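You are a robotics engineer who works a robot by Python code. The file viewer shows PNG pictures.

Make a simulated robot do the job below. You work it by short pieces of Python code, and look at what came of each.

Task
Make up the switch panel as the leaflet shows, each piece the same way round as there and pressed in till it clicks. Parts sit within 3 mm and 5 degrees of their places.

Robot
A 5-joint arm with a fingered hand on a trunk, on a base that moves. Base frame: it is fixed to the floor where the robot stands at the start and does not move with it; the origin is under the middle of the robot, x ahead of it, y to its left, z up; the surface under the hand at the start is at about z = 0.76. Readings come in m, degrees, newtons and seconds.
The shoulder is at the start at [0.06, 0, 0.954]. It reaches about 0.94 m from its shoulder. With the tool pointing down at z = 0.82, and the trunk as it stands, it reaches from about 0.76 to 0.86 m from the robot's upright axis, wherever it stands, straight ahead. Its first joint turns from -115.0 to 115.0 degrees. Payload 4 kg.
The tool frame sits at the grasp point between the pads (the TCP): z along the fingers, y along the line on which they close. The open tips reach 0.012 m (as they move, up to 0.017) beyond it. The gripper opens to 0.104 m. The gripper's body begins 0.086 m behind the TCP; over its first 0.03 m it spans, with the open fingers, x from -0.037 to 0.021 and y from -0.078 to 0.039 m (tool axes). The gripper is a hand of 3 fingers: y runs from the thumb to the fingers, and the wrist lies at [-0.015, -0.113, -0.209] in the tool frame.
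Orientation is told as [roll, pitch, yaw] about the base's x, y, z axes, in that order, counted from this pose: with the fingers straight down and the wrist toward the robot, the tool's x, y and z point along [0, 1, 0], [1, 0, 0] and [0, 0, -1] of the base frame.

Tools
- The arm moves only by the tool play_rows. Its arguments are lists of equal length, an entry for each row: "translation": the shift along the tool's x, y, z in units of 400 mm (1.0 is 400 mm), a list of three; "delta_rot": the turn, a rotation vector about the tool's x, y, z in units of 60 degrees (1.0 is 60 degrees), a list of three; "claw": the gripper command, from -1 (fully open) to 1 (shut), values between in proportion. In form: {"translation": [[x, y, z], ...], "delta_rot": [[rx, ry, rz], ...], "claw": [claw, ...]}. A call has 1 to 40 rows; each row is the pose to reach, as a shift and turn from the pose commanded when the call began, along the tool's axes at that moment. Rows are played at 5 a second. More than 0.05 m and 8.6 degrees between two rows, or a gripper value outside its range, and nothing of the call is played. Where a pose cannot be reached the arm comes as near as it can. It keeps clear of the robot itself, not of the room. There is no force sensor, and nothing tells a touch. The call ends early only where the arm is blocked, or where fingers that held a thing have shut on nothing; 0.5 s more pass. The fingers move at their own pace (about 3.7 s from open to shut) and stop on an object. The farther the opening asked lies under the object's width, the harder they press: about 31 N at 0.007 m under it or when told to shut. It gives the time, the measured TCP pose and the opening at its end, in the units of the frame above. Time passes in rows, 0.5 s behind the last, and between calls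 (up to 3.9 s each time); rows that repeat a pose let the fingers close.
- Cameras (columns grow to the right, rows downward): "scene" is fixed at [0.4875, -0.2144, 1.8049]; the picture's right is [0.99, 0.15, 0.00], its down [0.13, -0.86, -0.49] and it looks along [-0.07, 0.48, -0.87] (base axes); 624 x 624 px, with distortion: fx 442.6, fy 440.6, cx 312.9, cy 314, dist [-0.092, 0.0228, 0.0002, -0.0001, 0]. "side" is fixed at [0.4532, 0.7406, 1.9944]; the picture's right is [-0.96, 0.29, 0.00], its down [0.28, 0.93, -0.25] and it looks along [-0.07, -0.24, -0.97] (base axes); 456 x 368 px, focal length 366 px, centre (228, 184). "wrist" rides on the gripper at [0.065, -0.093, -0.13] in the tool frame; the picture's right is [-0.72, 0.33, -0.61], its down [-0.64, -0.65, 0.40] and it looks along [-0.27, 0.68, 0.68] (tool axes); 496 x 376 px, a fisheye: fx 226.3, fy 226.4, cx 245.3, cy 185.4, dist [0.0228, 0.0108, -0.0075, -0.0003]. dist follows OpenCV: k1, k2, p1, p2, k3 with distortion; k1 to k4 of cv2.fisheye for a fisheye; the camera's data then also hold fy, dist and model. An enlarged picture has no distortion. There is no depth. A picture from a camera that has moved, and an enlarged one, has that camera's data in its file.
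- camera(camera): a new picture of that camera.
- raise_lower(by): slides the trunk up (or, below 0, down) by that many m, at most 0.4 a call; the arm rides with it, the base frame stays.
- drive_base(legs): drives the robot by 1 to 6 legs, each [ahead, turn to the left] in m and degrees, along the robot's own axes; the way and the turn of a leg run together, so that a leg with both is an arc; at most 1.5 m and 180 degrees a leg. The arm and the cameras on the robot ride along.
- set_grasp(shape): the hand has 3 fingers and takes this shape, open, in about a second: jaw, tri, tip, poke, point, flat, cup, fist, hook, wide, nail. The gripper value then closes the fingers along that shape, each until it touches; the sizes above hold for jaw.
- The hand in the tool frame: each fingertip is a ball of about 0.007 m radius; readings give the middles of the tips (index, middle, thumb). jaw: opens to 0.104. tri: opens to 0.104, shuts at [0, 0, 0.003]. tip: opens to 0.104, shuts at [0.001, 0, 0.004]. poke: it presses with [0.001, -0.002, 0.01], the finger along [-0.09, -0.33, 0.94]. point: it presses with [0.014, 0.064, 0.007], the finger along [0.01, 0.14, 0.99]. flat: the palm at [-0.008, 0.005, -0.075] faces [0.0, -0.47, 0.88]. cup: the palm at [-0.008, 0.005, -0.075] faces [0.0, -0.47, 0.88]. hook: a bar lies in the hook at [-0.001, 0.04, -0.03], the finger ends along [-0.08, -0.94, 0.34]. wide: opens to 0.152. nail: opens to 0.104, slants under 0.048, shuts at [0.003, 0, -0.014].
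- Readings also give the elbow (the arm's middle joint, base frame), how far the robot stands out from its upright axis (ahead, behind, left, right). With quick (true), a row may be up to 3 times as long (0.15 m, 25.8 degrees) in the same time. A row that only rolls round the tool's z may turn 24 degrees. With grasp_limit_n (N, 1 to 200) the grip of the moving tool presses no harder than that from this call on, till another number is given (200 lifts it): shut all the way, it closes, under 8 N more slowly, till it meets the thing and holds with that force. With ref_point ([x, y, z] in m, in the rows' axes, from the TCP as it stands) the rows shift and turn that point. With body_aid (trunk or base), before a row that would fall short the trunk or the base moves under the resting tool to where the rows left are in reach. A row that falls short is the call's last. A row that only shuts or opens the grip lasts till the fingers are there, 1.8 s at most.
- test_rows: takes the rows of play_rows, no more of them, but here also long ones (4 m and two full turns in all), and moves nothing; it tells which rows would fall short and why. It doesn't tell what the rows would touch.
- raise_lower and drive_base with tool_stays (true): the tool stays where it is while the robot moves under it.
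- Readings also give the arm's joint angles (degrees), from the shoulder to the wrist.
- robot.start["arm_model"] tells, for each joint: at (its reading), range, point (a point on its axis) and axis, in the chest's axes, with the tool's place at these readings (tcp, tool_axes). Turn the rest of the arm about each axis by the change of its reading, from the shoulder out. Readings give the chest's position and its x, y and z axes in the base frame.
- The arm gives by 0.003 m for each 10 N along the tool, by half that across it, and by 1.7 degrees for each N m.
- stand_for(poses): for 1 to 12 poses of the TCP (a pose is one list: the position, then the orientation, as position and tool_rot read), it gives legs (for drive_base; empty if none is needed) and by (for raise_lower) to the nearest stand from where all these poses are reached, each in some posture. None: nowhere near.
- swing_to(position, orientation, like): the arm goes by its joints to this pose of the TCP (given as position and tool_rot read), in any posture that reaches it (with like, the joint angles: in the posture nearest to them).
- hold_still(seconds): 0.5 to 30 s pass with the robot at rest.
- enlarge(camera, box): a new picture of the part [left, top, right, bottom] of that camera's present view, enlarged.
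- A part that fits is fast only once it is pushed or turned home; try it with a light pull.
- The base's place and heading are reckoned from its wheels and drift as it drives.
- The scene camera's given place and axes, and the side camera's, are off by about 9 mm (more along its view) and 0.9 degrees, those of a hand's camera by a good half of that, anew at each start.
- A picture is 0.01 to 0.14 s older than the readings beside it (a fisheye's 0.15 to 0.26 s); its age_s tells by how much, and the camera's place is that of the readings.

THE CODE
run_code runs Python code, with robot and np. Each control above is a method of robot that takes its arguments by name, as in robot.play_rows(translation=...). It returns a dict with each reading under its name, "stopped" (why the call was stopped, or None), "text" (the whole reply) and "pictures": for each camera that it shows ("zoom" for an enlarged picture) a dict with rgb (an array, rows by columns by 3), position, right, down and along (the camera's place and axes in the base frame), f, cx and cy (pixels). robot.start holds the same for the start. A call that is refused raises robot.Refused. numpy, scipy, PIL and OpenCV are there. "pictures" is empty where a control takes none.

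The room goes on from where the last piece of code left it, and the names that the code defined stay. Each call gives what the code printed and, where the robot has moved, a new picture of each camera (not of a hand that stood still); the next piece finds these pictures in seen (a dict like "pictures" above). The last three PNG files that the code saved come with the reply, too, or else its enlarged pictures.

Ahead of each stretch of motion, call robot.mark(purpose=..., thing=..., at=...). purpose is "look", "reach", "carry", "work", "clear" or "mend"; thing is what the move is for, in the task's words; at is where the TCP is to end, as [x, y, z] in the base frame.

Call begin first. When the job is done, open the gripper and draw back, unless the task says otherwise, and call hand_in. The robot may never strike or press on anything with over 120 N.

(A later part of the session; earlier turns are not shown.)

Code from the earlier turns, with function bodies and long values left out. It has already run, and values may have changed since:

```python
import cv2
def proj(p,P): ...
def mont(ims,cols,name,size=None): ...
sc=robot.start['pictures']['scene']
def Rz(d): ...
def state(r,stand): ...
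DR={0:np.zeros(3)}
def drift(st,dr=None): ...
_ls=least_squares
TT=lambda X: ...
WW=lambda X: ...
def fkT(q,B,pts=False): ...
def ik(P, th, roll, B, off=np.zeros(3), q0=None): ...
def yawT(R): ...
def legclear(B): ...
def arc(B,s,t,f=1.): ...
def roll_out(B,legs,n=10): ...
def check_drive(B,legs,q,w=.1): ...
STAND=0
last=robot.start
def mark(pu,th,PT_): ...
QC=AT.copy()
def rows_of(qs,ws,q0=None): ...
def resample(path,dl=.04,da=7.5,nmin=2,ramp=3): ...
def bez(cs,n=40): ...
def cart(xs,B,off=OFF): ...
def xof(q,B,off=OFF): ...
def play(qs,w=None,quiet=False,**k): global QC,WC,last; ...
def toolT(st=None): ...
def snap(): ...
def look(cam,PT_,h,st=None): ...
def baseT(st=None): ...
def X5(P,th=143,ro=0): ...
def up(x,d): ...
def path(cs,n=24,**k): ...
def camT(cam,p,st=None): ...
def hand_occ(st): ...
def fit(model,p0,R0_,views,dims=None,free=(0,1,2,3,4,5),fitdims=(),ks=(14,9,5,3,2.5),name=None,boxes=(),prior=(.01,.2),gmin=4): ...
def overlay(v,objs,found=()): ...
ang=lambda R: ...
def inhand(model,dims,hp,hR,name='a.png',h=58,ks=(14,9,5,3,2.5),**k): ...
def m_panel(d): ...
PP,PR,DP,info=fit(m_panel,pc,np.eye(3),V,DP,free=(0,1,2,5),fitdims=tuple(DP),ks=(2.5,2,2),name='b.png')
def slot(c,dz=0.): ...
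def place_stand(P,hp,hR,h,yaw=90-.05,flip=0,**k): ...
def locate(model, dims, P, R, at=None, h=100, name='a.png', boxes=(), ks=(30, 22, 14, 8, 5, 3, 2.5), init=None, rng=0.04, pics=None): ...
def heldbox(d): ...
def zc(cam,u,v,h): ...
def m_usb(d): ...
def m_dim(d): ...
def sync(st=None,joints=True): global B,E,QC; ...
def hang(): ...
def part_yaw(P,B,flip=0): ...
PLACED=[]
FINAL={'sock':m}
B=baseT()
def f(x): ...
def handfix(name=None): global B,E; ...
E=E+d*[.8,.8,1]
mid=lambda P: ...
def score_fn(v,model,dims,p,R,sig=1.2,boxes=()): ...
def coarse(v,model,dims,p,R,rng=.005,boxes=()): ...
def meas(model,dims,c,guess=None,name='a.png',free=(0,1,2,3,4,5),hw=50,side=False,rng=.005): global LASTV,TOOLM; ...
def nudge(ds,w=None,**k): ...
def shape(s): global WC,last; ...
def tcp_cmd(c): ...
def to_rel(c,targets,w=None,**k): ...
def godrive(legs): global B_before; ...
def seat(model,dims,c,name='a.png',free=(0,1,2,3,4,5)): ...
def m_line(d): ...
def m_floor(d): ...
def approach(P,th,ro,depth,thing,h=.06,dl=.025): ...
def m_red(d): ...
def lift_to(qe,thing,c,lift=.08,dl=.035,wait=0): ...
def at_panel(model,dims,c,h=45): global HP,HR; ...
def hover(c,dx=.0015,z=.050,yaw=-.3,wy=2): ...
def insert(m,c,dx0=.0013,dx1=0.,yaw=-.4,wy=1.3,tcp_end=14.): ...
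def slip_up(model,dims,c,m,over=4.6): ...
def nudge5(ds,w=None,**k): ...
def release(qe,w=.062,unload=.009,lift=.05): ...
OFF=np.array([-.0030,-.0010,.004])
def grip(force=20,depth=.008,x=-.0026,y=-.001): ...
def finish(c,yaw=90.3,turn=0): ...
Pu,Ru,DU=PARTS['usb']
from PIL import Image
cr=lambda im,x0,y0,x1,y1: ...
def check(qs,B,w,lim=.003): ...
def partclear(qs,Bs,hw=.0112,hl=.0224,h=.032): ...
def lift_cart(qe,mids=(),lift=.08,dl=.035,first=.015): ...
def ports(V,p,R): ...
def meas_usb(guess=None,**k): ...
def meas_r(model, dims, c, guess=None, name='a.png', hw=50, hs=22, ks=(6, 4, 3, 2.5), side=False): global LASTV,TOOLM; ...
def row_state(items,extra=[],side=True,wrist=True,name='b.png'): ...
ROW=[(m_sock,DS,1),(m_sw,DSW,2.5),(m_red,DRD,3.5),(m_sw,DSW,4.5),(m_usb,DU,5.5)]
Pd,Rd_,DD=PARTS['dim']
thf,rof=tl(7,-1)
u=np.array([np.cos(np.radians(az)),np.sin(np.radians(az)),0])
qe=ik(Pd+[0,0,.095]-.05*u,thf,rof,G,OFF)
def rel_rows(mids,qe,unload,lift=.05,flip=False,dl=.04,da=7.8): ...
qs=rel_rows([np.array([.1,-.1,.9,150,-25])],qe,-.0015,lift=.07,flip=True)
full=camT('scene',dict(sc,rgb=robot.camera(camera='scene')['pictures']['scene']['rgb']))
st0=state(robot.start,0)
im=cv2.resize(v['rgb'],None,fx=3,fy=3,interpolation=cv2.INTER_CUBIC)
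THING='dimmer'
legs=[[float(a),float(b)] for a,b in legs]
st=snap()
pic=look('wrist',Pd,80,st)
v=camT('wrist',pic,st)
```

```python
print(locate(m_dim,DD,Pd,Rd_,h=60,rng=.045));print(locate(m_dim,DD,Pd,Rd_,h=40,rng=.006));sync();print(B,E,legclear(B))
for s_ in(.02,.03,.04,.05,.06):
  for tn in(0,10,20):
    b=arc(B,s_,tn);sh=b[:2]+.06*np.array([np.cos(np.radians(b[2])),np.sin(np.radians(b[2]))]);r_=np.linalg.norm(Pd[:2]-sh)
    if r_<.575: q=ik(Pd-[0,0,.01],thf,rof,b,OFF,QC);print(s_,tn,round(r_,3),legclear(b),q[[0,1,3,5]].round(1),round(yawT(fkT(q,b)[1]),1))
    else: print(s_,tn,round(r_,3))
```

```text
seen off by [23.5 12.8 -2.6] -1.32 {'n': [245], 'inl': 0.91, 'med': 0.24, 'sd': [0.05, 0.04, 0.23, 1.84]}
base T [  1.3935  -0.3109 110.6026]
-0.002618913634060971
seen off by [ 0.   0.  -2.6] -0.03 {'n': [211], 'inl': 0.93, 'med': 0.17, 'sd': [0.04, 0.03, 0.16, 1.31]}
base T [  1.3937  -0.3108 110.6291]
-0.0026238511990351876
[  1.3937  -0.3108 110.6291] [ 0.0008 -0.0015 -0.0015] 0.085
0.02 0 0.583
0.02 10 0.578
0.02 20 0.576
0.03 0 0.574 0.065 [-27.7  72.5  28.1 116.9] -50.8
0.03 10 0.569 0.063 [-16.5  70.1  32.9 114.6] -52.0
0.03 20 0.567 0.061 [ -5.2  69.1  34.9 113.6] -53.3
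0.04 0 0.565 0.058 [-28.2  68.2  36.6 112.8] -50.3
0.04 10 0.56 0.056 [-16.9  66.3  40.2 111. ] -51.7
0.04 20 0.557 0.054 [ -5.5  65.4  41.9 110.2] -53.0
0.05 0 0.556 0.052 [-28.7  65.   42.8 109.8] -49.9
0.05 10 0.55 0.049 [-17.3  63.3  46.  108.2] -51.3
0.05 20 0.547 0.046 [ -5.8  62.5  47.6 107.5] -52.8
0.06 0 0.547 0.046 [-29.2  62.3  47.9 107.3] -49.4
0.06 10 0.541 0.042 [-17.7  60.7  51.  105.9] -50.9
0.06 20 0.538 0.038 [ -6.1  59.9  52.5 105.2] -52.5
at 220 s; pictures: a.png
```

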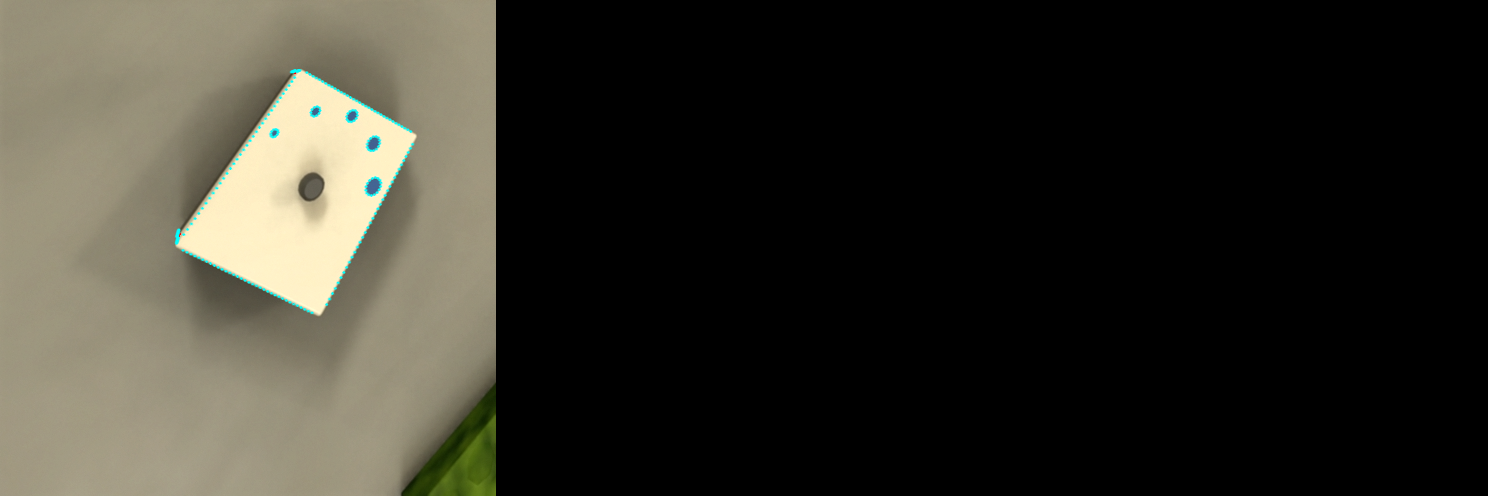

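```python
godrive([[.055,0]])
dz=locate(m_dim,DD,Pd,Rd_,h=45,rng=.015);sync();print(B,E,dz,legclear(B))
Pg=Pd+[0,0,dz*.7]
g=X5(Pg-[0,0,.010],thf,rof);uu=np.array([*u,0,0]);x0=xof(QC,B,OFF)
qs=path([up(g,.06)-.008*uu,up(g,.035),g],dl=.022,ramp=4);check(qs,B,.066)
print(np.array([[*(Rd_.T@(xof(q,B,OFF)[:3]+E-Pg)*1e3),*q[[0,1,3,5,6]],yawT(fkT(q,B)[1])] for q in qs]).round(1))
```

```text
{'stopped': None, 'time_s': 221.4, 'position': [0.9071, 0.2093, 0.8902], 'tool_rot': [6.9, -0.1, -90.9], 'gripper_width': 0.0663, 'fingertips': [[0.0056, 0.0405, 0.0051], [-0.0111, 0.0397, 0.0041], [-0.0007, -0.041, 0.0026]], 'joint angles': [-29.3, 46.5, 0.0, 59.9, 0.0, 111.2, -168.7], 'robot x, y, heading': [0.9357, -0.3457, 69.1], 'chest position': [0.9353, -0.3481, 0.9533]}
base T [  1.3741  -0.2604 110.6419]
seen off by [-0.7 -0.5 -0.8] -0.02 {'n': [330], 'inl': 0.98, 'med': 0.2, 'sd': [0.02, 0.06, 0.18, 1.42]}
base T [  1.3749  -0.2598 110.6631]
[  1.3749  -0.2598 110.6631] [-0.0002 -0.001  -0.0004] -0.0007548015498798355 0.05
9 rows; clearance {} joint margin [83. 65. 43.  3.  3.]
[[  -3.3   43.4   91.4  -29.3   47.4   59.   111.3 -168.7  -49.1]
 [  -2.9   37.1   83.8  -29.2   49.1   57.1  111.4 -168.6  -49.2]
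 [  -2.3   28.2   72.1  -29.1   51.8   54.2  111.6 -168.6  -49.3]
 [  -1.6   17.3   55.6  -29.    55.3   50.4  111.9 -168.5  -49.5]
 [  -0.9    8.5   38.1  -28.9   58.6   47.1  111.9 -168.5  -49.6]
 [  -0.3    2.7   19.3  -28.9   61.3   45.   111.2 -168.5  -49.7]
 [  -0.1    0.6    4.7  -28.8   62.8   44.5  110.2 -168.5  -49.7]
 [  -0.     0.1   -5.1  -28.8   63.6   44.6  109.3 -168.5  -49.7]
 [   0.     0.   -10.   -28.8   63.9   44.8  108.8 -168.5  -49.7]]
at 221 s; pictures: scene, wrist, side, a.png
```

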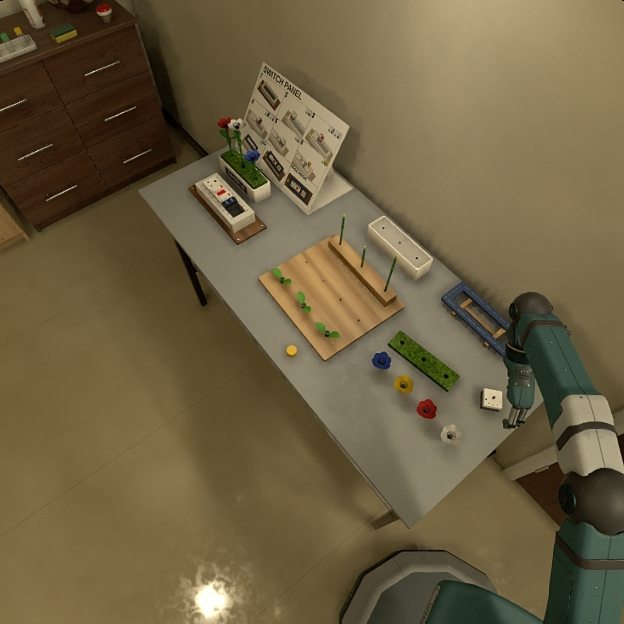

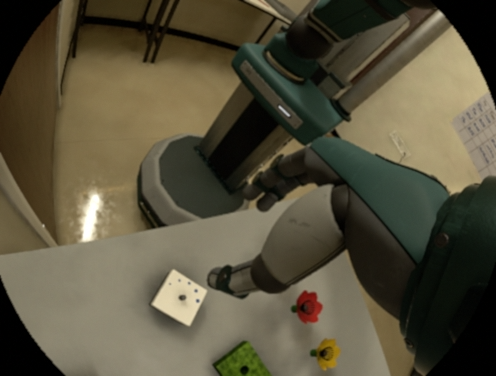

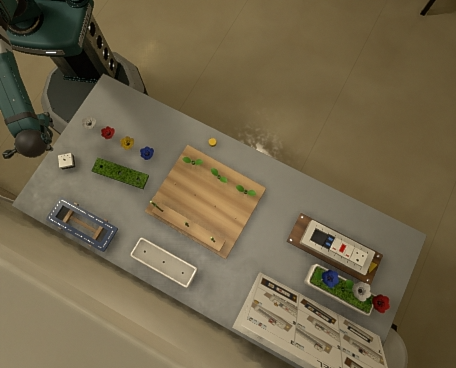

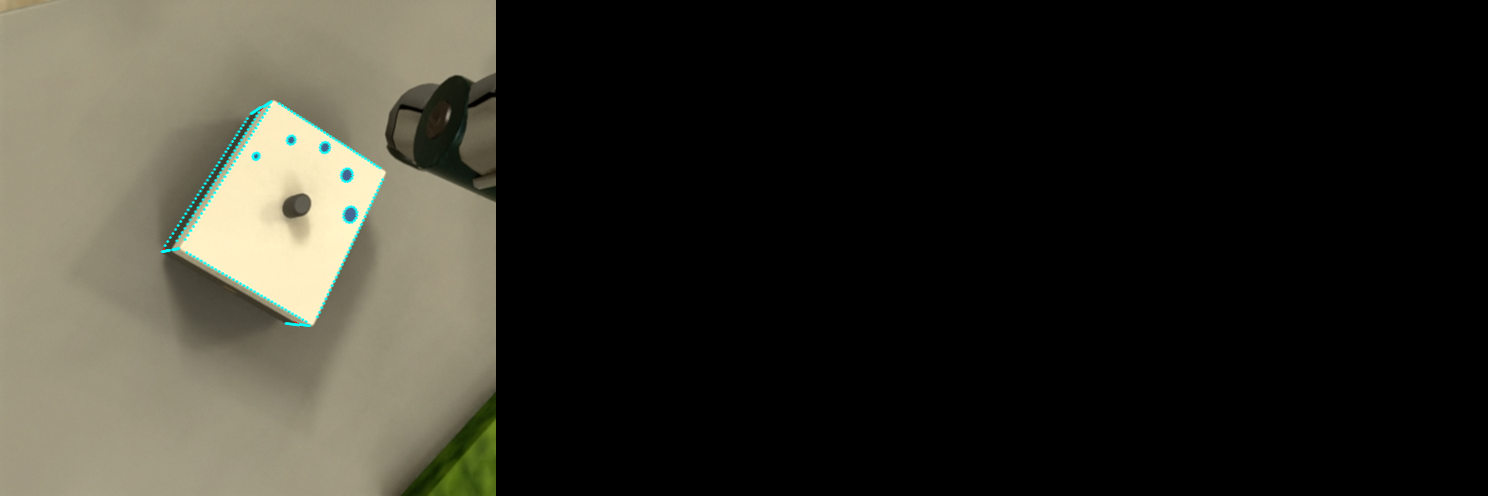

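```python
mark('reach',THING,Pd-[0,0,.006]);play(qs,quiet=True)
p_,R_=toolT();HP,HR=inhand(m_dim,DD,R_.T@(Pd-p_),R_.T@Rd_,h=58,free=(0,1,2,5));print(yawT(R_),hang(),last['joint angles'],((HP+HR@[0,0,-.01])*1e3).round(1))
```

```text
in hand [-1.3 -2.  -3.1] part rot [   0.      0.   -139.83] {'n': [301], 'inl': 0.99, 'med': 0.2, 'sd': [0.04, 0.1, 0.14, 1.45]}
-49.39621908319896 [-6.9   0.05 -0.45] [-28.9, 64.0, 0.0, 44.6, 0.0, 109.2, -168.6] [-2.5 -2.   6.8]
at 224 s; pictures: scene, wrist, side, a.png
```

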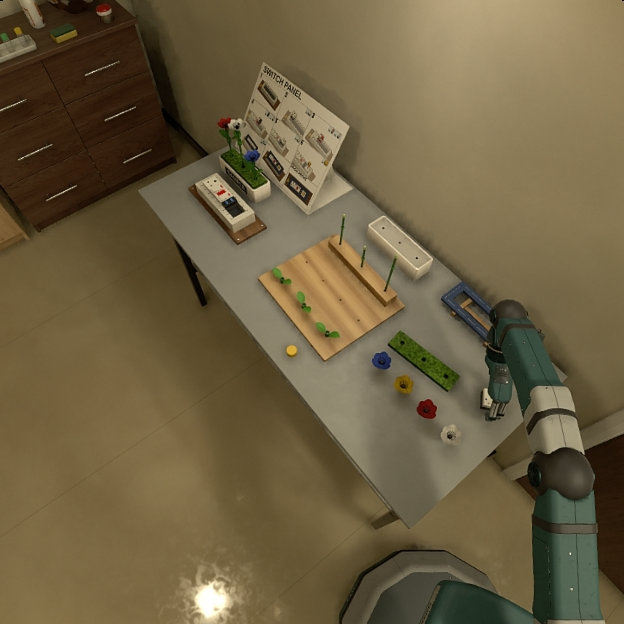

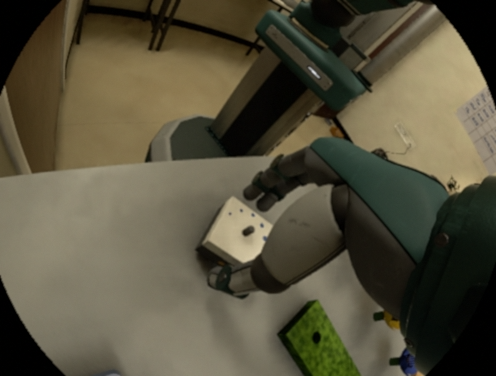

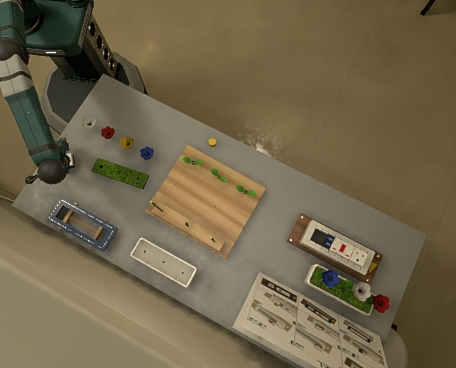

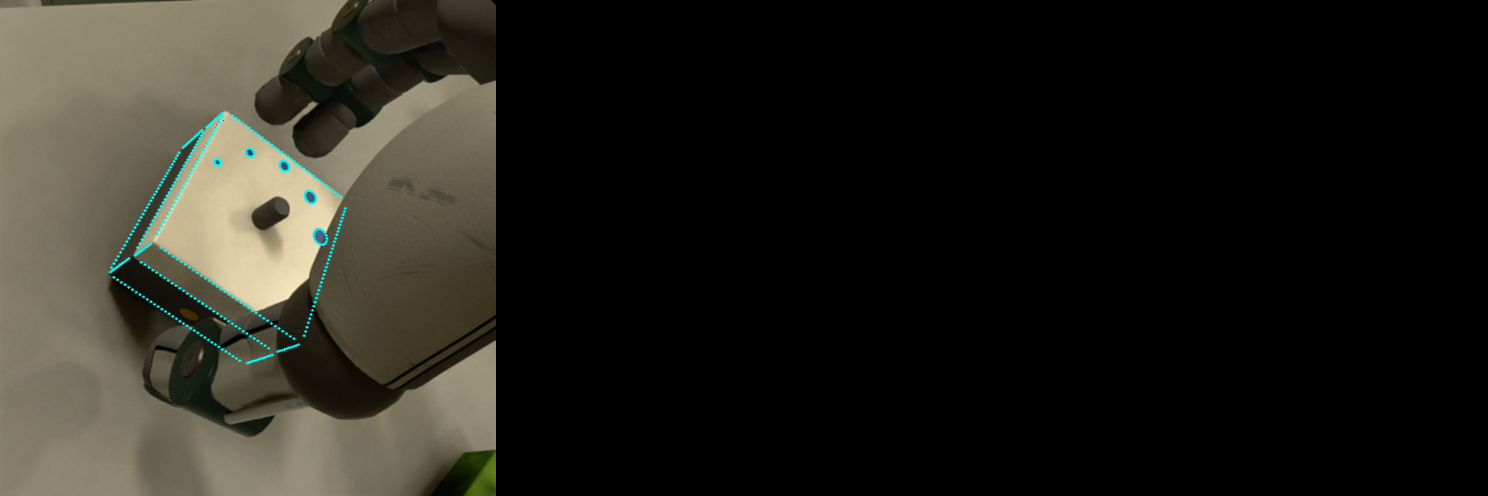

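```python
hp_r=R_.T@(Pg-p_);print((hp_r*1e3).round(1));assert hp_r[2]<-.0048
play([QC],0,quiet=True,grasp_limit_n=28);print(last['gripper_width'],last['fingertips'])
HP,HR=inhand(m_dim,DD,hp_r,HR,h=58,ks=(12,9,5,3,2.5));print(hang())
```

```text
[-3.3 -1.9 -4.8]
Traceback (most recent call last):
  File "code129", line 1, in <module>
    hp_r=R_.T@(Pg-p_);print((hp_r*1e3).round(1));assert hp_r[2]<-.0048
                                                        ^^^^^^^^^^^^^^
AssertionError
at 224 s; pictures: none, as the robot has not moved
```

```python
q1=cart([up(xof(QC,B,OFF),-.001)],B,OFF)[0]
play([q1,q1],[.06,0],quiet=True,grasp_limit_n=28);print(last['gripper_width'],last['fingertips'])
HP,HR=inhand(m_dim,DD,hp_r-[0,0,.001],HR,h=58,ks=(12,9,5,3,2.5));print(hang())
```

```text
0.0356 [[0.0061, 0.0263, 0.004], [-0.0112, 0.0271, 0.0039], [0.0, -0.0266, 0.0027]]
in hand [  2.   -3.6 -11.1] part rot [  -0.28  -12.35 -149.5 ] {'n': [141], 'inl': 0.81, 'med': 0.31, 'sd': [0.09, 0.15, 0.24, 6.62, 5.34, 4.36]}
[-19.16  -0.85 -10.14]
at 225 s; pictures: scene, wrist, side, a.png
```

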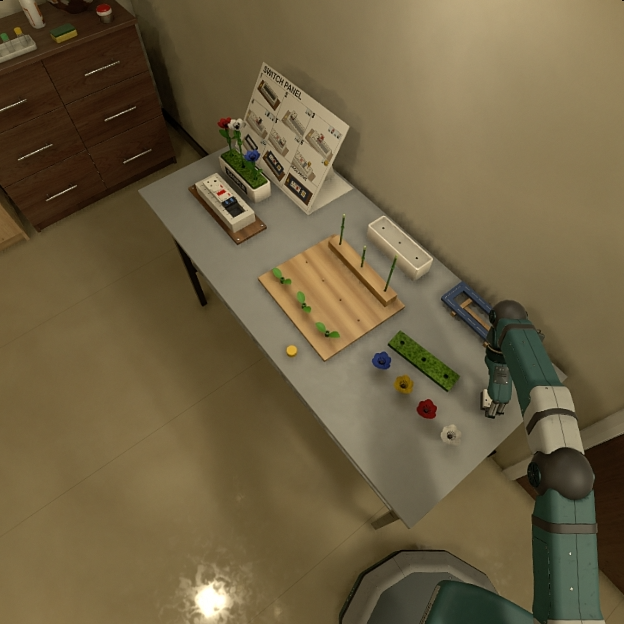

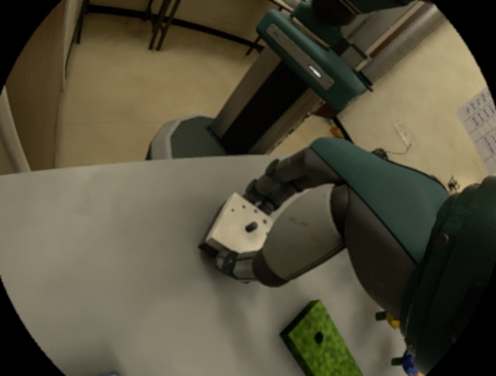

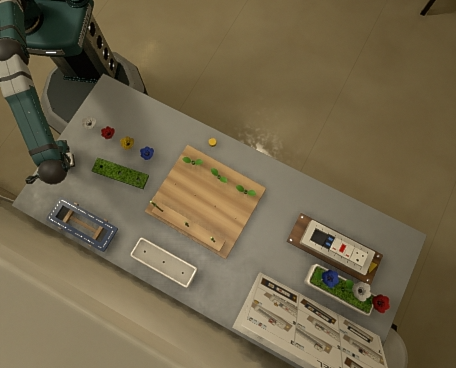

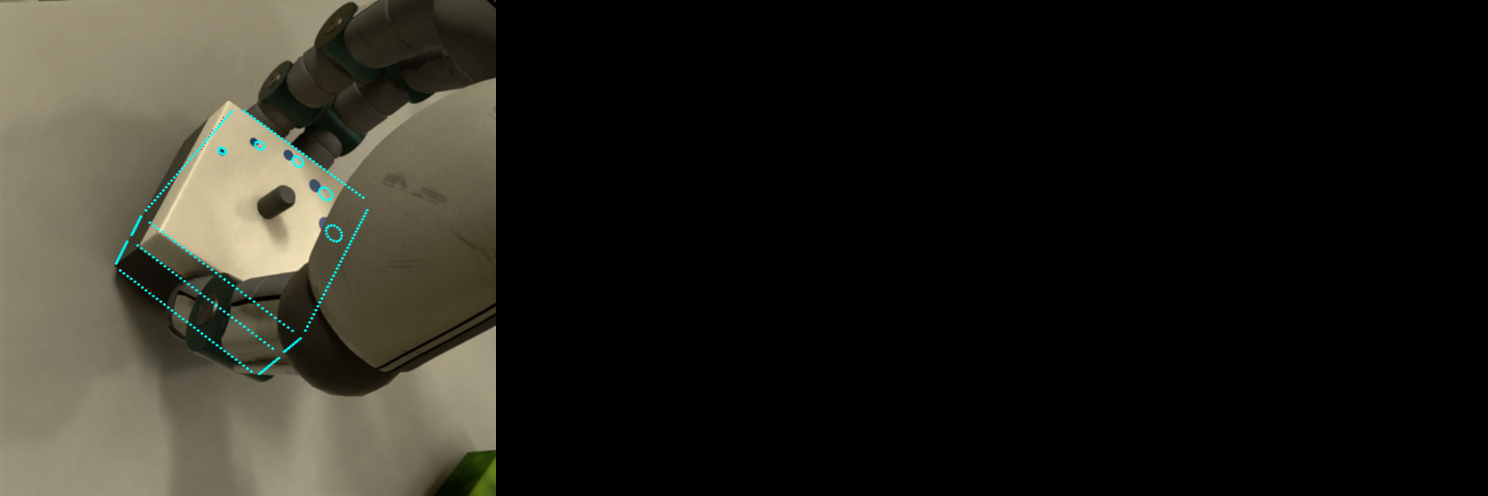

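```python
def inhand2(model,dims,hp,hR,h=58,name='a.png',rng=.005,ks=(5,3,2.5),**k):
    st=snap();p_,R_=toolT(st);v=dict(camT('wrist',look('wrist',p_+R_@(hp+hR@[0,0,-.01]),h,st),st),occ=hand_occ(st))
    p0=coarse(v,model,dims,p_+R_@hp,R_@hR,rng)
    p,R,_,info=fit(model,p0,R_@hR,[v],dims,name=name,ks=ks,**k)
    print('in hand',(R_.T@(p-p_)*1e3).round(1),'part rot',ang(R),info);return R_.T@(p-p_),R_.T@R
HP,HR=inhand2(m_dim,DD,hp_r+[0,.001,-.001],toolT()[1].T@Rd_);print(hang())
for h in(4,6,8): print(place_stand(slot(7),HP,HR,h,yaw=90,Y=-.53))
```

```text
in hand [-0.6  0.  -6.5] part rot [  -0.18   -0.98 -139.08] {'n': [253], 'inl': 0.99, 'med': 0.15, 'sd': [0.07, 0.19, 0.32, 4.53, 4.67, 1.53]}
[-7.87  0.31  0.28]
(array([ 0.1173, -0.53  ,  4.    ]), 0.539, 99.9, np.float64(142.02), np.float64(12.85))
(array([ 0.1171, -0.53  ,  6.    ]), 0.537, 99.9, np.float64(142.02), np.float64(12.85))
(array([ 0.117, -0.53 ,  8.   ]), 0.535, 99.9, np.float64(142.02), np.float64(12.85))
at 225 s; pictures: a.png
```

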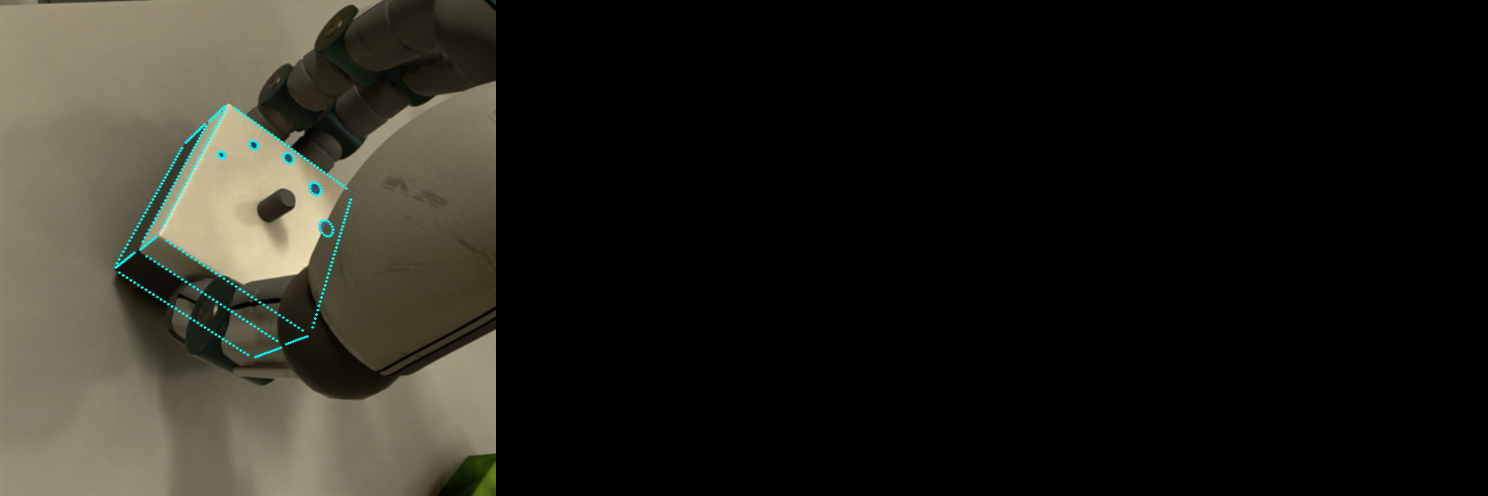

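```python
ps=place_stand(slot(7),HP,HR,7,yaw=90,Y=-.53);G=ps[0]
qe=ik(slot(7,.09)+[0,-.03,0],ps[3],ps[4],G,HP);print(qe)
x0=xof(QC,B,OFF);xe=xof(qe,B,OFF);print(x0,xe)
xs=np.array(bez([up(x0,.012),up(x0,.07)-.022*uu,up(x0,.15)-.06*uu,np.array([.93,.02,.92,0,-30]),np.array([.86,-.15,.9,0,xe[4]]),np.array([.85,-.28,.895,0,xe[4]]),xe],60))
f=(np.cos(np.radians(np.minimum(xs[:,4],-xe[4])))-np.cos(np.radians(x0[4])))/(np.cos(np.radians(xe[4]))-np.cos(np.radians(x0[4])));xs[:,3]=x0[3]+f*(xe[3]-x0[3])
qs=resample(cart(list(np.linspace(x0,up(x0,.012),4))[:-1]+list(xs),B,OFF),dl=.032,da=7.5,ramp=5)
check(qs,B,.045)
def lowest(q,b,hw=.0223,hl=.0224,h=.032): p,R=fkT(q,b);return ((np.array([[x,y,-h] for x in(-hw,hw) for y in(-hl,hl)])@HR.T+HP)@R.T+p)[:,2].min()
print(np.array([[*fkT(q,B)[0],lowest(q,B),*q[[0,1,3,5,6]]] for q in qs]).round(3))
print(robot.test_rows(**rows_of(qs,[0]*len(qs)))['text'])
```

```text
[-93.4913   7.901    0.     119.9641   0.      14.1549  12.85  ]
[   0.9467    0.1697    0.7801  217.5572 -168.4664] [  0.9009  -0.429    0.8881 142.02    12.85  ]
35 rows; clearance {'heads': 0.037} joint margin [19. 19. 23.  5.  4.]
[[   0.949    0.171    0.791    0.765  -28.839   63.597   44.575  109.386 -168.466]
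 [   0.951    0.169    0.803    0.777  -28.842   62.094   45.476  109.985 -168.449]
 [   0.956    0.164    0.82     0.794  -28.956   58.971   48.562  109.929 -167.779]
 [   0.961    0.154    0.842    0.815  -29.613   54.667   52.904  109.273 -164.041]
 [   0.964    0.139    0.862    0.833  -31.108   49.837   58.193  106.939 -155.924]
 [   0.964    0.127    0.874    0.842  -32.642   46.006   62.721  103.672 -147.859]
 [   0.962    0.114    0.882    0.848  -34.161   42.458   67.072   99.744 -139.995]
 [   0.96     0.102    0.888    0.853  -35.648   39.033   71.349   95.322 -132.335]
 [   0.957    0.091    0.893    0.857  -37.097   35.686   75.566   90.52  -124.874]
 [   0.955    0.079    0.896    0.86   -38.509   32.401   79.725   85.451 -117.576]
 [   0.951    0.068    0.899    0.864  -39.885   29.185   83.816   80.166 -110.428]
 [   0.948    0.056    0.902    0.867  -41.235   26.038   87.839   74.747 -103.378]
 [   0.944    0.044    0.903    0.869  -42.567   22.969   91.791   69.236  -96.396]
 [   0.941    0.032    0.905    0.869  -43.891   19.99    95.665   63.669  -89.449]
 [   0.937    0.019    0.906    0.869  -45.22    17.13    99.44    58.083  -82.496]
 [   0.932    0.006    0.907    0.869  -46.571   14.398  103.114   52.518  -75.497]
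 [   0.928   -0.007    0.908    0.869  -47.961   11.813  106.672   47.01   -68.411]
 [   0.923   -0.022    0.908    0.87   -49.414    9.399  110.092   41.6    -61.196]
 [   0.918   -0.038    0.909    0.87   -50.964    7.198  113.339   36.344  -53.798]
 [   0.912   -0.056    0.909    0.872  -52.667    5.267  116.352   31.329  -46.139]
 [   0.906   -0.075    0.909    0.873  -54.559    3.613  119.112   26.603  -38.194]
 [   0.9     -0.098    0.909    0.874  -56.78     2.357  121.483   22.351  -29.825]
 [   0.893   -0.125    0.908    0.876  -59.469    1.549  123.382   18.696  -20.963]
 [   0.886   -0.155    0.907    0.876  -62.559    1.355  124.468   16.217  -12.415]
 [   0.881   -0.186    0.905    0.876  -65.766    1.925  124.233   15.862   -5.272]
 [   0.877   -0.217    0.903    0.875  -69.066    2.595  123.921   15.505    0.507]
 [   0.874   -0.248    0.902    0.874  -72.445    3.332  123.527   15.161    4.997]
 [   0.873   -0.279    0.9      0.873  -75.887    4.109  123.05    14.861    8.296]
 [   0.875   -0.31     0.898    0.872  -79.376    4.899  122.502   14.619   10.537]
 [   0.878   -0.341    0.897    0.871  -82.896    5.678  121.905   14.437   11.895]
 [   0.884   -0.372    0.895    0.87   -86.432    6.434  121.279   14.307   12.578]
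 [   0.89    -0.396    0.894    0.869  -89.262    7.022  120.764   14.234   12.786]
 [   0.895   -0.414    0.893    0.868  -91.38     7.46   120.37    14.19    12.841]
 [   0.899   -0.426    0.893    0.867  -92.788    7.754  120.1     14.166   12.848]
 [   0.901   -0.432    0.892    0.867  -93.491    7.901  119.964   14.155   12.85 ]]
every row is in reach
fingertips at the last pose, as now bent (base frame): [[0.441, -0.153, 0.889], [0.448, -0.138, 0.887], [0.491, -0.172, 0.889]]
at 225 s; pictures: scene, wrist, side
```

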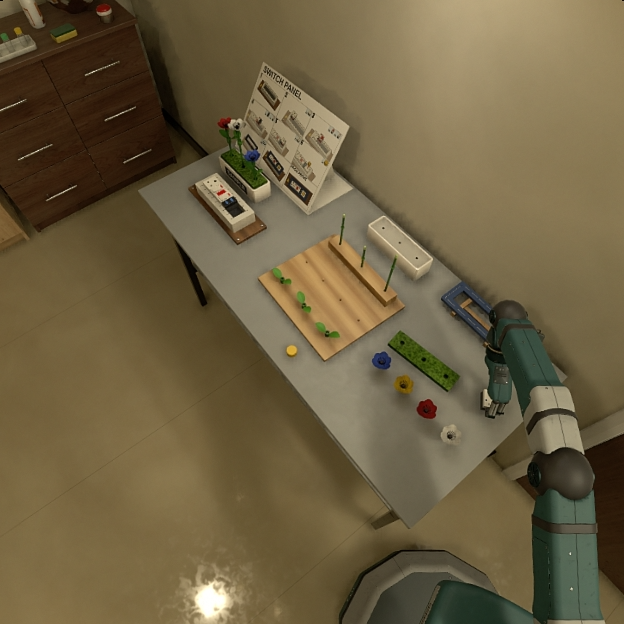

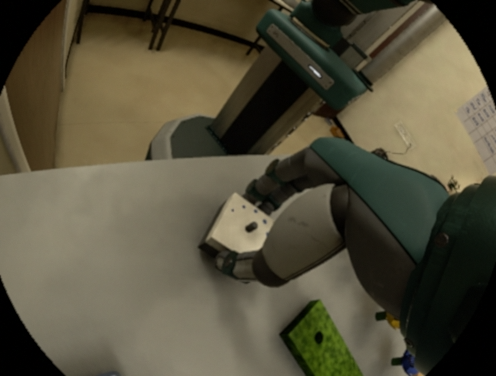

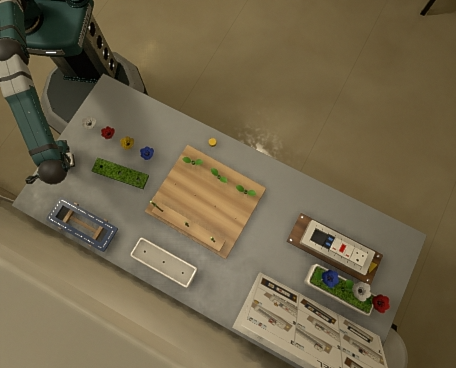

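```python
mark('carry',THING,slot(7,.02));play(qs)
HP,HR=inhand2(m_dim,DD,HP,HR);print(hang())
ps=place_stand(slot(7),HP,HR,7,yaw=90,Y=-.53);print(ps);G=ps[0];Gs=arc(G,.09,0);Bn=baseT()
def mk(x): return [[x[0],x[1]],[x[2],Gs[2]-Bn[2]-x[1]]]
s=_ls(lambda x:(roll_out(Bn,mk(x),1)[-1]-Gs)[:2].tolist()+[(roll_out(Bn,mk(x)[:1],1)[-1][1]+.57)],[-.4,-115,-1.]).x
legs=[[round(float(a),4),round(float(b),2)] for a,b in mk(s)];check_drive(Bn,legs,QC,.045);print(roll_out(Bn,legs).round(3))
```

```text
{'stopped': None, 'time_s': 232.8, 'position': [0.4693, -0.1603, 0.8909], 'tool_rot': [7.9, -0.1, 152.0], 'gripper_width': 0.0338, 'fingertips': [[0.0061, 0.0263, 0.004], [-0.01, 0.0263, 0.0038], [0.0019, -0.0273, 0.0031]], 'joint angles': [-93.5, 7.8, 0.0, 120.1, 0.0, 14.2, 12.9], 'robot x, y, heading': [0.9357, -0.3457, 69.1], 'chest position': [0.9353, -0.3482, 0.9533]}
in hand [ 0.  -0.1 -6.5] part rot [ -0.55   1.39 102.39] {'n': [264], 'inl': 0.98, 'med': 0.14, 'sd': [0.12, 0.04, 0.18, 2.16, 4.27, 1.45]}
[-6.51  0.44 -1.58]
(array([ 0.1167, -0.53  ,  7.    ]), 0.536, 99.9, np.float64(141.91), np.float64(10.55))
legs [[-0.5073, -124.19], [-0.9016, 20.52]] end [ 0.206  -0.5191  7.0037] leg clr 0.05 Y -0.576 -0.26 tcpY max 0.004 {'heads': 0.04}
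[[  1.375  -0.26  110.674]
 [  1.388  -0.309  98.255]
 [  1.389  -0.359  85.836]
 [  1.38   -0.409  73.417]
 [  1.361  -0.456  60.998]
 [  1.332  -0.497  48.579]
 [  1.294  -0.531  36.16 ]
 [  1.25   -0.557  23.741]
 [  1.202  -0.572  11.322]
 [  1.152  -0.576  -1.097]
 [  1.101  -0.57  -13.516]
 [  1.013  -0.551 -11.464]
 [  0.925  -0.534  -9.412]
 [  0.835  -0.521  -7.36 ]
 [  0.746  -0.511  -5.308]
 [  0.656  -0.504  -3.256]
 [  0.566  -0.501  -1.204]
 [  0.476  -0.501   0.848]
 [  0.386  -0.504   2.9  ]
 [  0.296  -0.51    4.952]
 [  0.206  -0.519   7.004]]
at 233 s; pictures: scene, wrist, side, a.png
```

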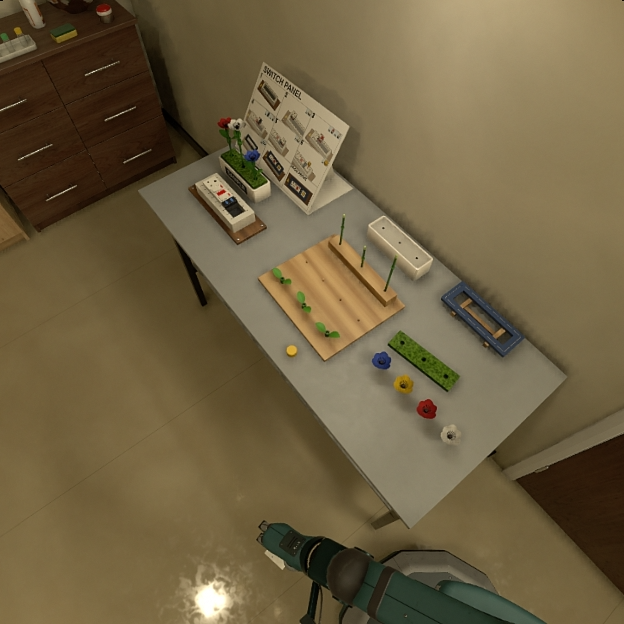

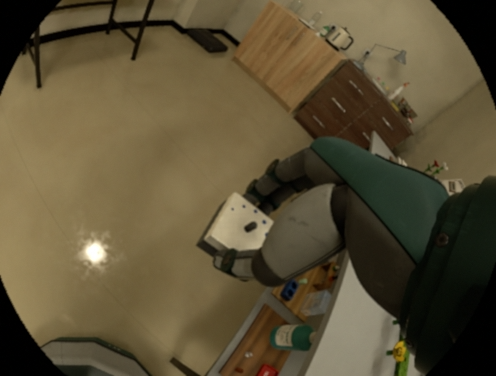

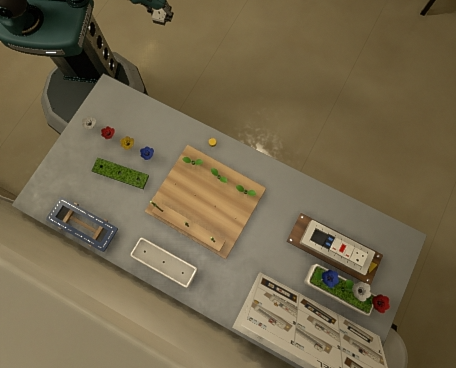

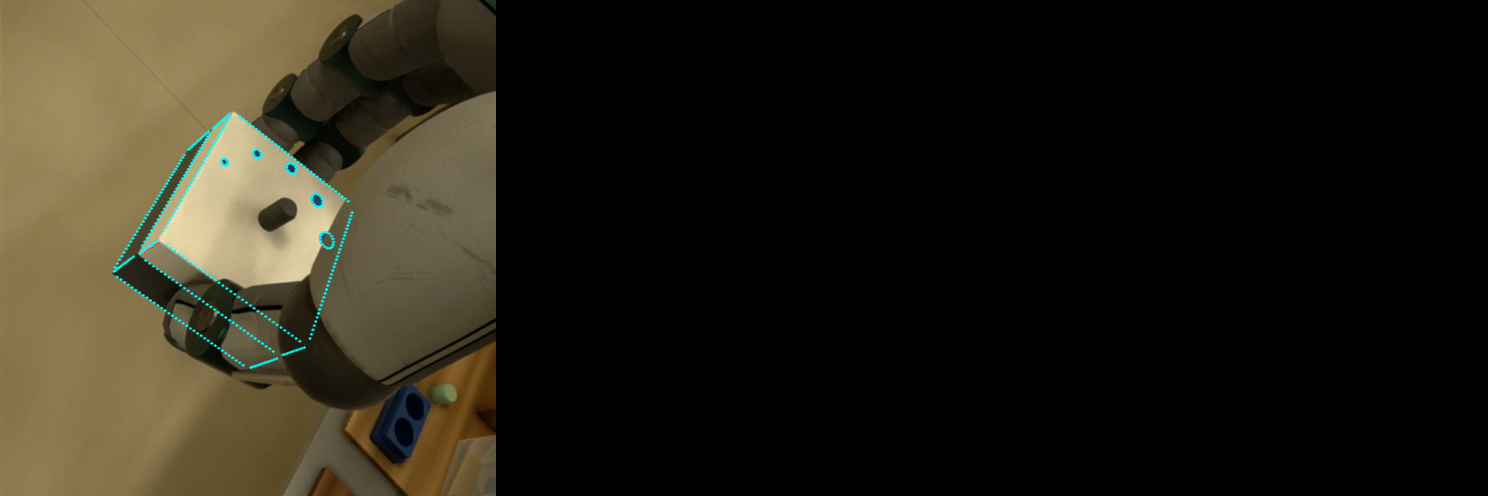

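```python
st=snap();v=camT('wrist',zc('wrist',255,315,60),st);im=v['rgb'].copy()
for z in(0,.2,.3,.4,.5,.6,.7,.759):
    uv=proj(v,np.array([[x,-.143,z] for x in np.linspace(.5,1.0,40)]))
    for a in uv: cv2.circle(im,tuple(int(b) for b in a),1,(0,255,255),-1)
    cv2.putText(im,str(z),tuple(int(b) for b in uv[30]),0,.4,(255,255,0))
SHELFV=v;mont([v['rgb'],im],2,'a.png',size=(900,900))
```

```text
at 233 s; pictures: a.png
```

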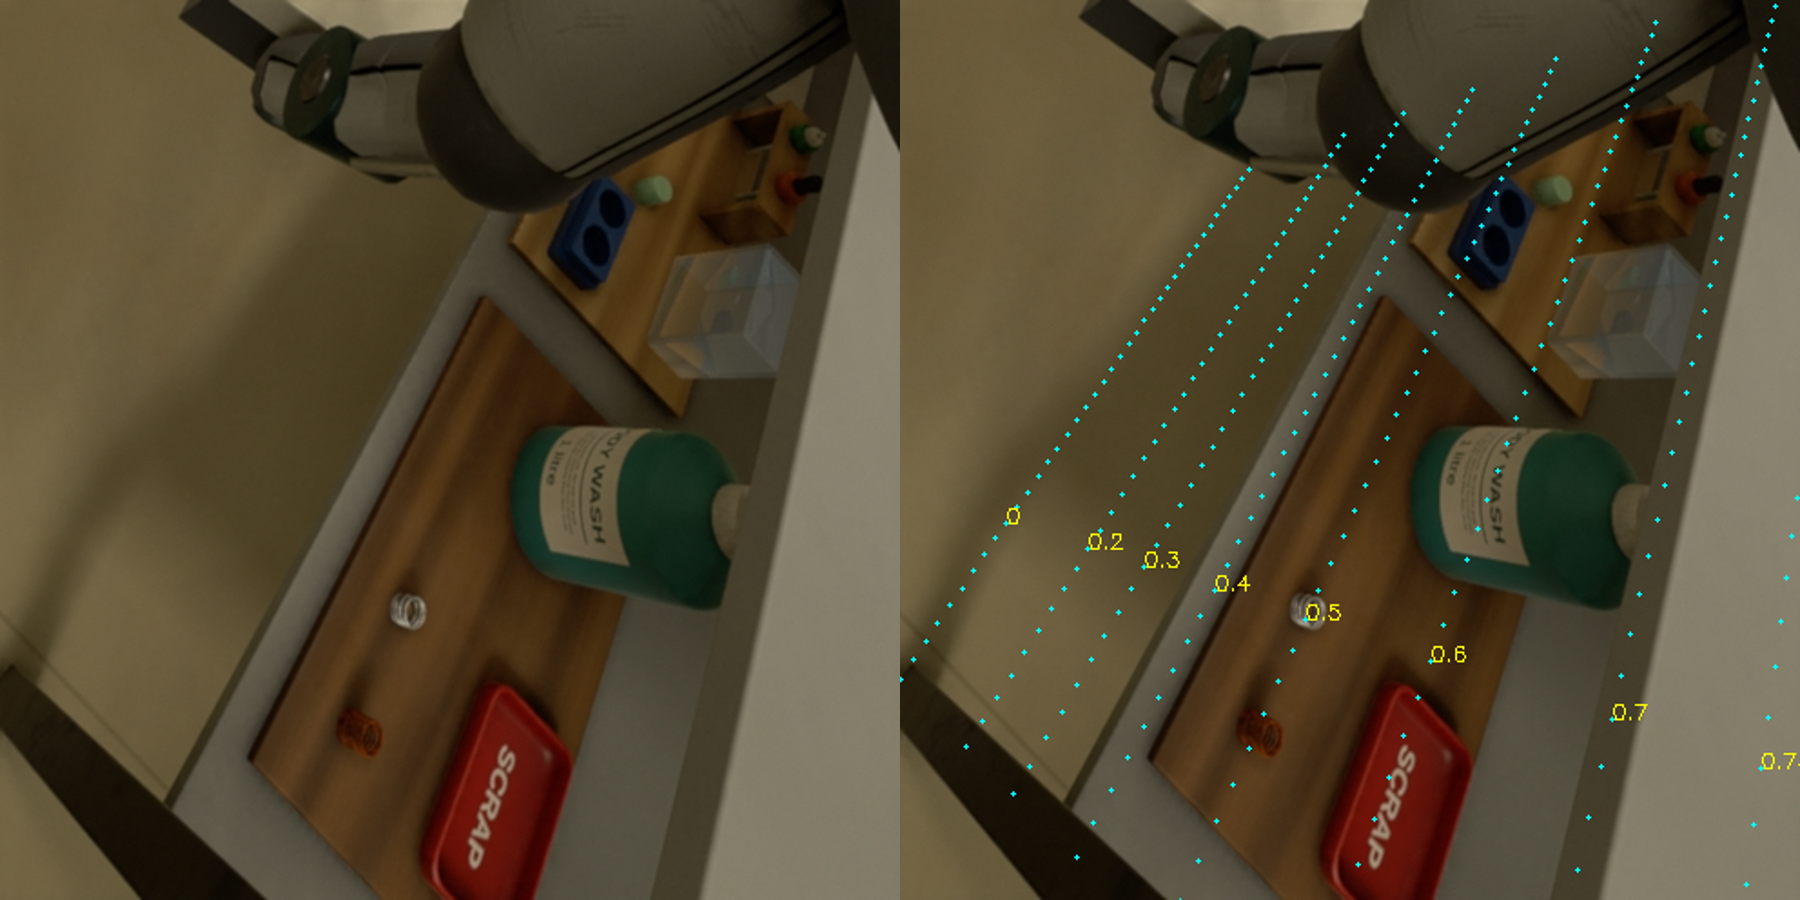

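```python
ps=place_stand(slot(7),HP,HR,7,yaw=90,Y=-.545);print(ps);G=ps[0];Gs=arc(G,.08,0)
s=_ls(lambda x:(roll_out(Bn,mk(x),1)[-1]-Gs)[:2].tolist()+[(roll_out(Bn,mk(x)[:1],1)[-1][1]+.58)],[-.4,-115,-1.]).x
legs=[[round(float(a),4),round(float(b),2)] for a,b in mk(s)];check_drive(Bn,legs,QC,.045)
godrive(legs)
locate(m_panel,DP,PP,PR,at=slot(3.5),h=95,boxes=heldbox(dict(DD,h=.032))+PLACED,name='b.png',rng=.045)
HP,HR=inhand2(m_dim,DD,HP,HR);sync();print(B,hang(),part_yaw(slot(7,.03),B))
```

```text
(array([ 0.1193, -0.545 ,  7.    ]), 0.551, 99.9, np.float64(141.91), np.float64(10.55))
legs [[-0.519, -123.38], [-0.9034, 19.71]] end [ 0.1986 -0.5353  7.0037] leg clr 0.05 Y -0.586 -0.26 tcpY max -0.012 {'heads': 0.04}
{'stopped': None, 'time_s': 242.7, 'position': [0.151, 0.6345, 0.8925], 'tool_rot': [8.0, -0.1, 48.3], 'gripper_width': 0.0345, 'fingertips': [[0.0061, 0.0263, 0.004], [-0.01, 0.0263, 0.0038], [0.0008, -0.0266, 0.0031]], 'joint angles': [-93.5, 7.8, 0.0, 120.1, 0.0, 14.3, 12.9], 'robot x, y, heading': [-0.1413, 0.2218, -35.0], 'chest position': [-0.1439, 0.225, 0.9534]}
base T [ 0.1889 -0.554   6.9503]
seen off by [-29.2 -34.6   1.9] 1.92 {'n': [451], 'inl': 0.79, 'med': 0.27, 'sd': [0.1, 0.1, 0.15, 1.3]}
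base T [ 0.2006 -0.5266  5.0272]
in hand [-0.  -0.4 -6.5] part rot [-0.1   0.53 -2.96] {'n': [264], 'inl': 0.99, 'med': 0.18, 'sd': [0.05, 0.11, 0.18, 3.29, 2.14, 1.5]}
[ 0.2006 -0.5266  5.0272] [-7.47  0.03 -1.26] 97.45018266678098
at 243 s; pictures: scene, wrist, side, b.png, a.png
```

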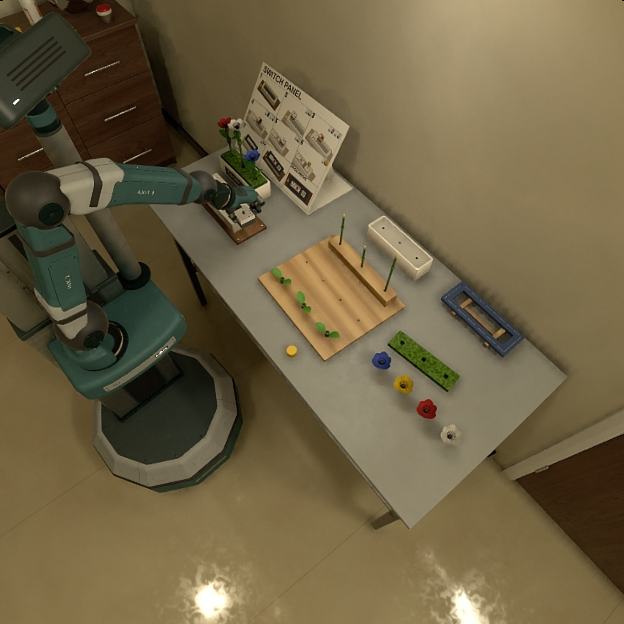

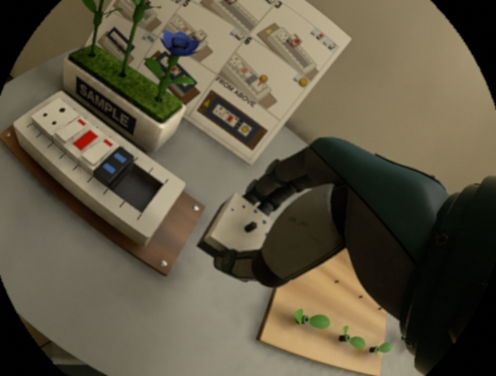

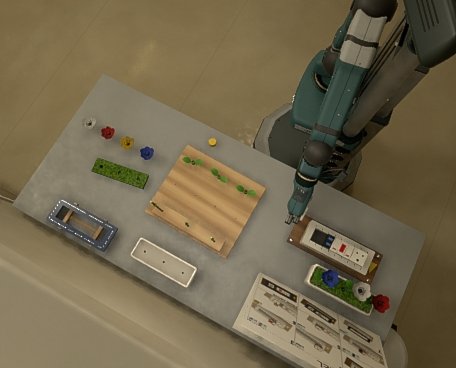

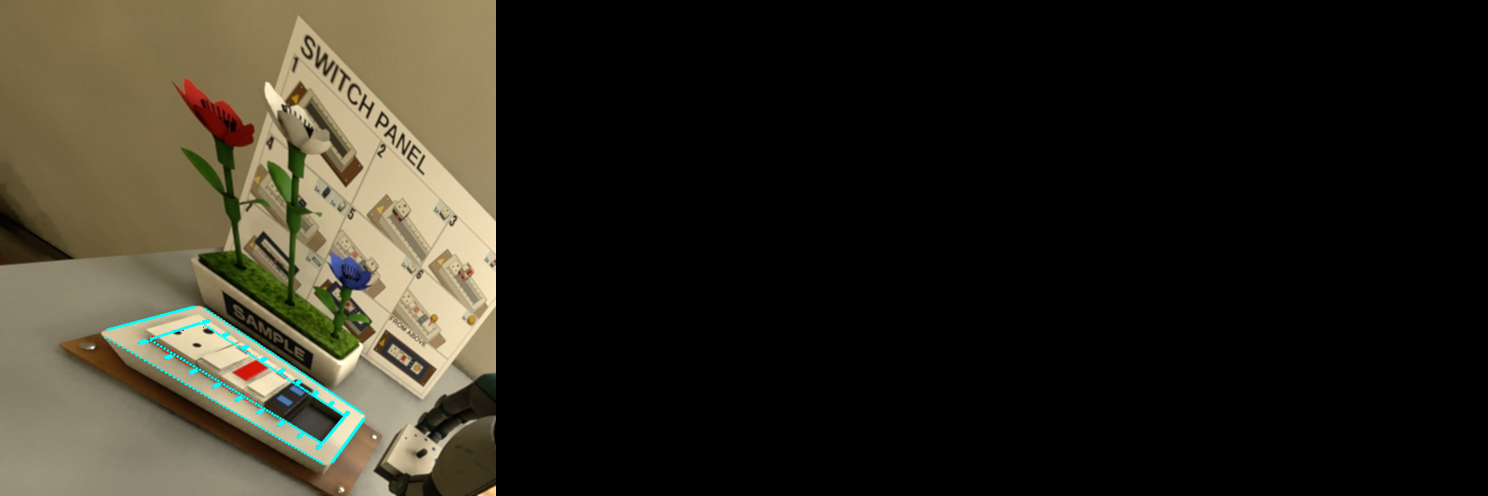

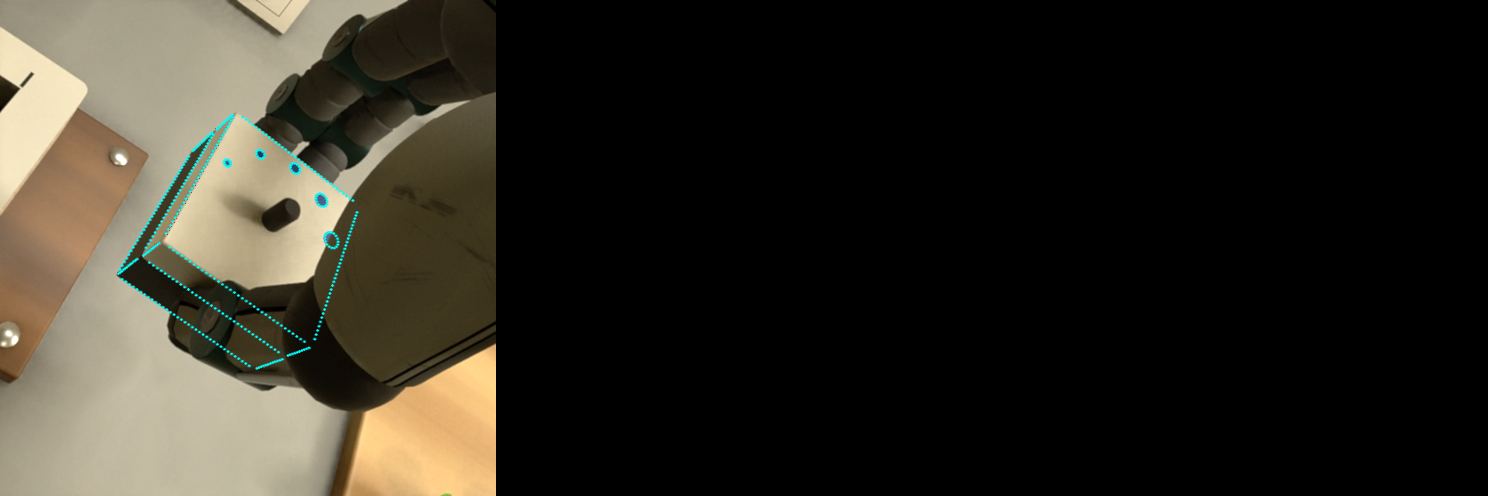

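```python
def locate_panel(bx=(),name=None,h=50):
    st=snap();oc=hand_occ(st);vs=[dict(camT('wrist',look('wrist',P_,h,st),st),occ=oc) for P_ in(slot(1),slot(4),slot(7))]
    p,Rr,_,info=fit(m_panel,PP,PR,vs,DP,ks=(14,9,7,4,3,2.5),boxes=list(bx)+PLACED,free=(0,1,2,5),name=name)
    dyaw=yawT(PR)-yawT(Rr);print('panel off by',((p-PP)*1e3).round(2),round(-dyaw,2),info['n'],info['inl'],info['med'])
    Rd,td=drift(st);b=np.array([*st['base'][:2],0]);bT=TT(Rd@b+td);bn=WW(Rz(dyaw)@(bT-p)+PP)
    DR[STAND]=np.array([*(bn-b)[:2],DR[STAND][2]+np.radians(dyaw)]);print('base T',baseT());return p[2]-PP[2]
locate_panel(heldbox(dict(DD,h=.032)),h=40);sync()
m=meas_r(m_dim,DD,7,hw=58,side=True,ks=(12,8,6,4,3,2.5))
HRs=TOOLM[1].T@m[1];HRw=HR;HR=HRs;print(hang(),part_yaw(slot(7,.03),B));HR=HRw
zs=[zc('wrist',*a) for a in((225,50,35),(243,80,30),(222,118,32),(120,15,40))];mont([z['rgb'] for z in zs],2,'b.png')
```

```text
panel off by [-0.89  0.44  1.23] -0.07 [219, 291, 274] 0.91 0.29
base T [ 0.2021 -0.5268  5.0943]
top [102.29 -24.73  88.3 ] low [101.69 -24.68] rot [ 0.04  1.23 -2.74] [261, 257, 70] 0.77 0.48 | tcp [100.8 -25.1  83.6] lag [0.4 1.5 0.4] in hand [-0.8  0.4 -4.9]
[-6.77 -0.1  -1.13] 98.59562974271984
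at 243 s; pictures: a.png, b.png
```

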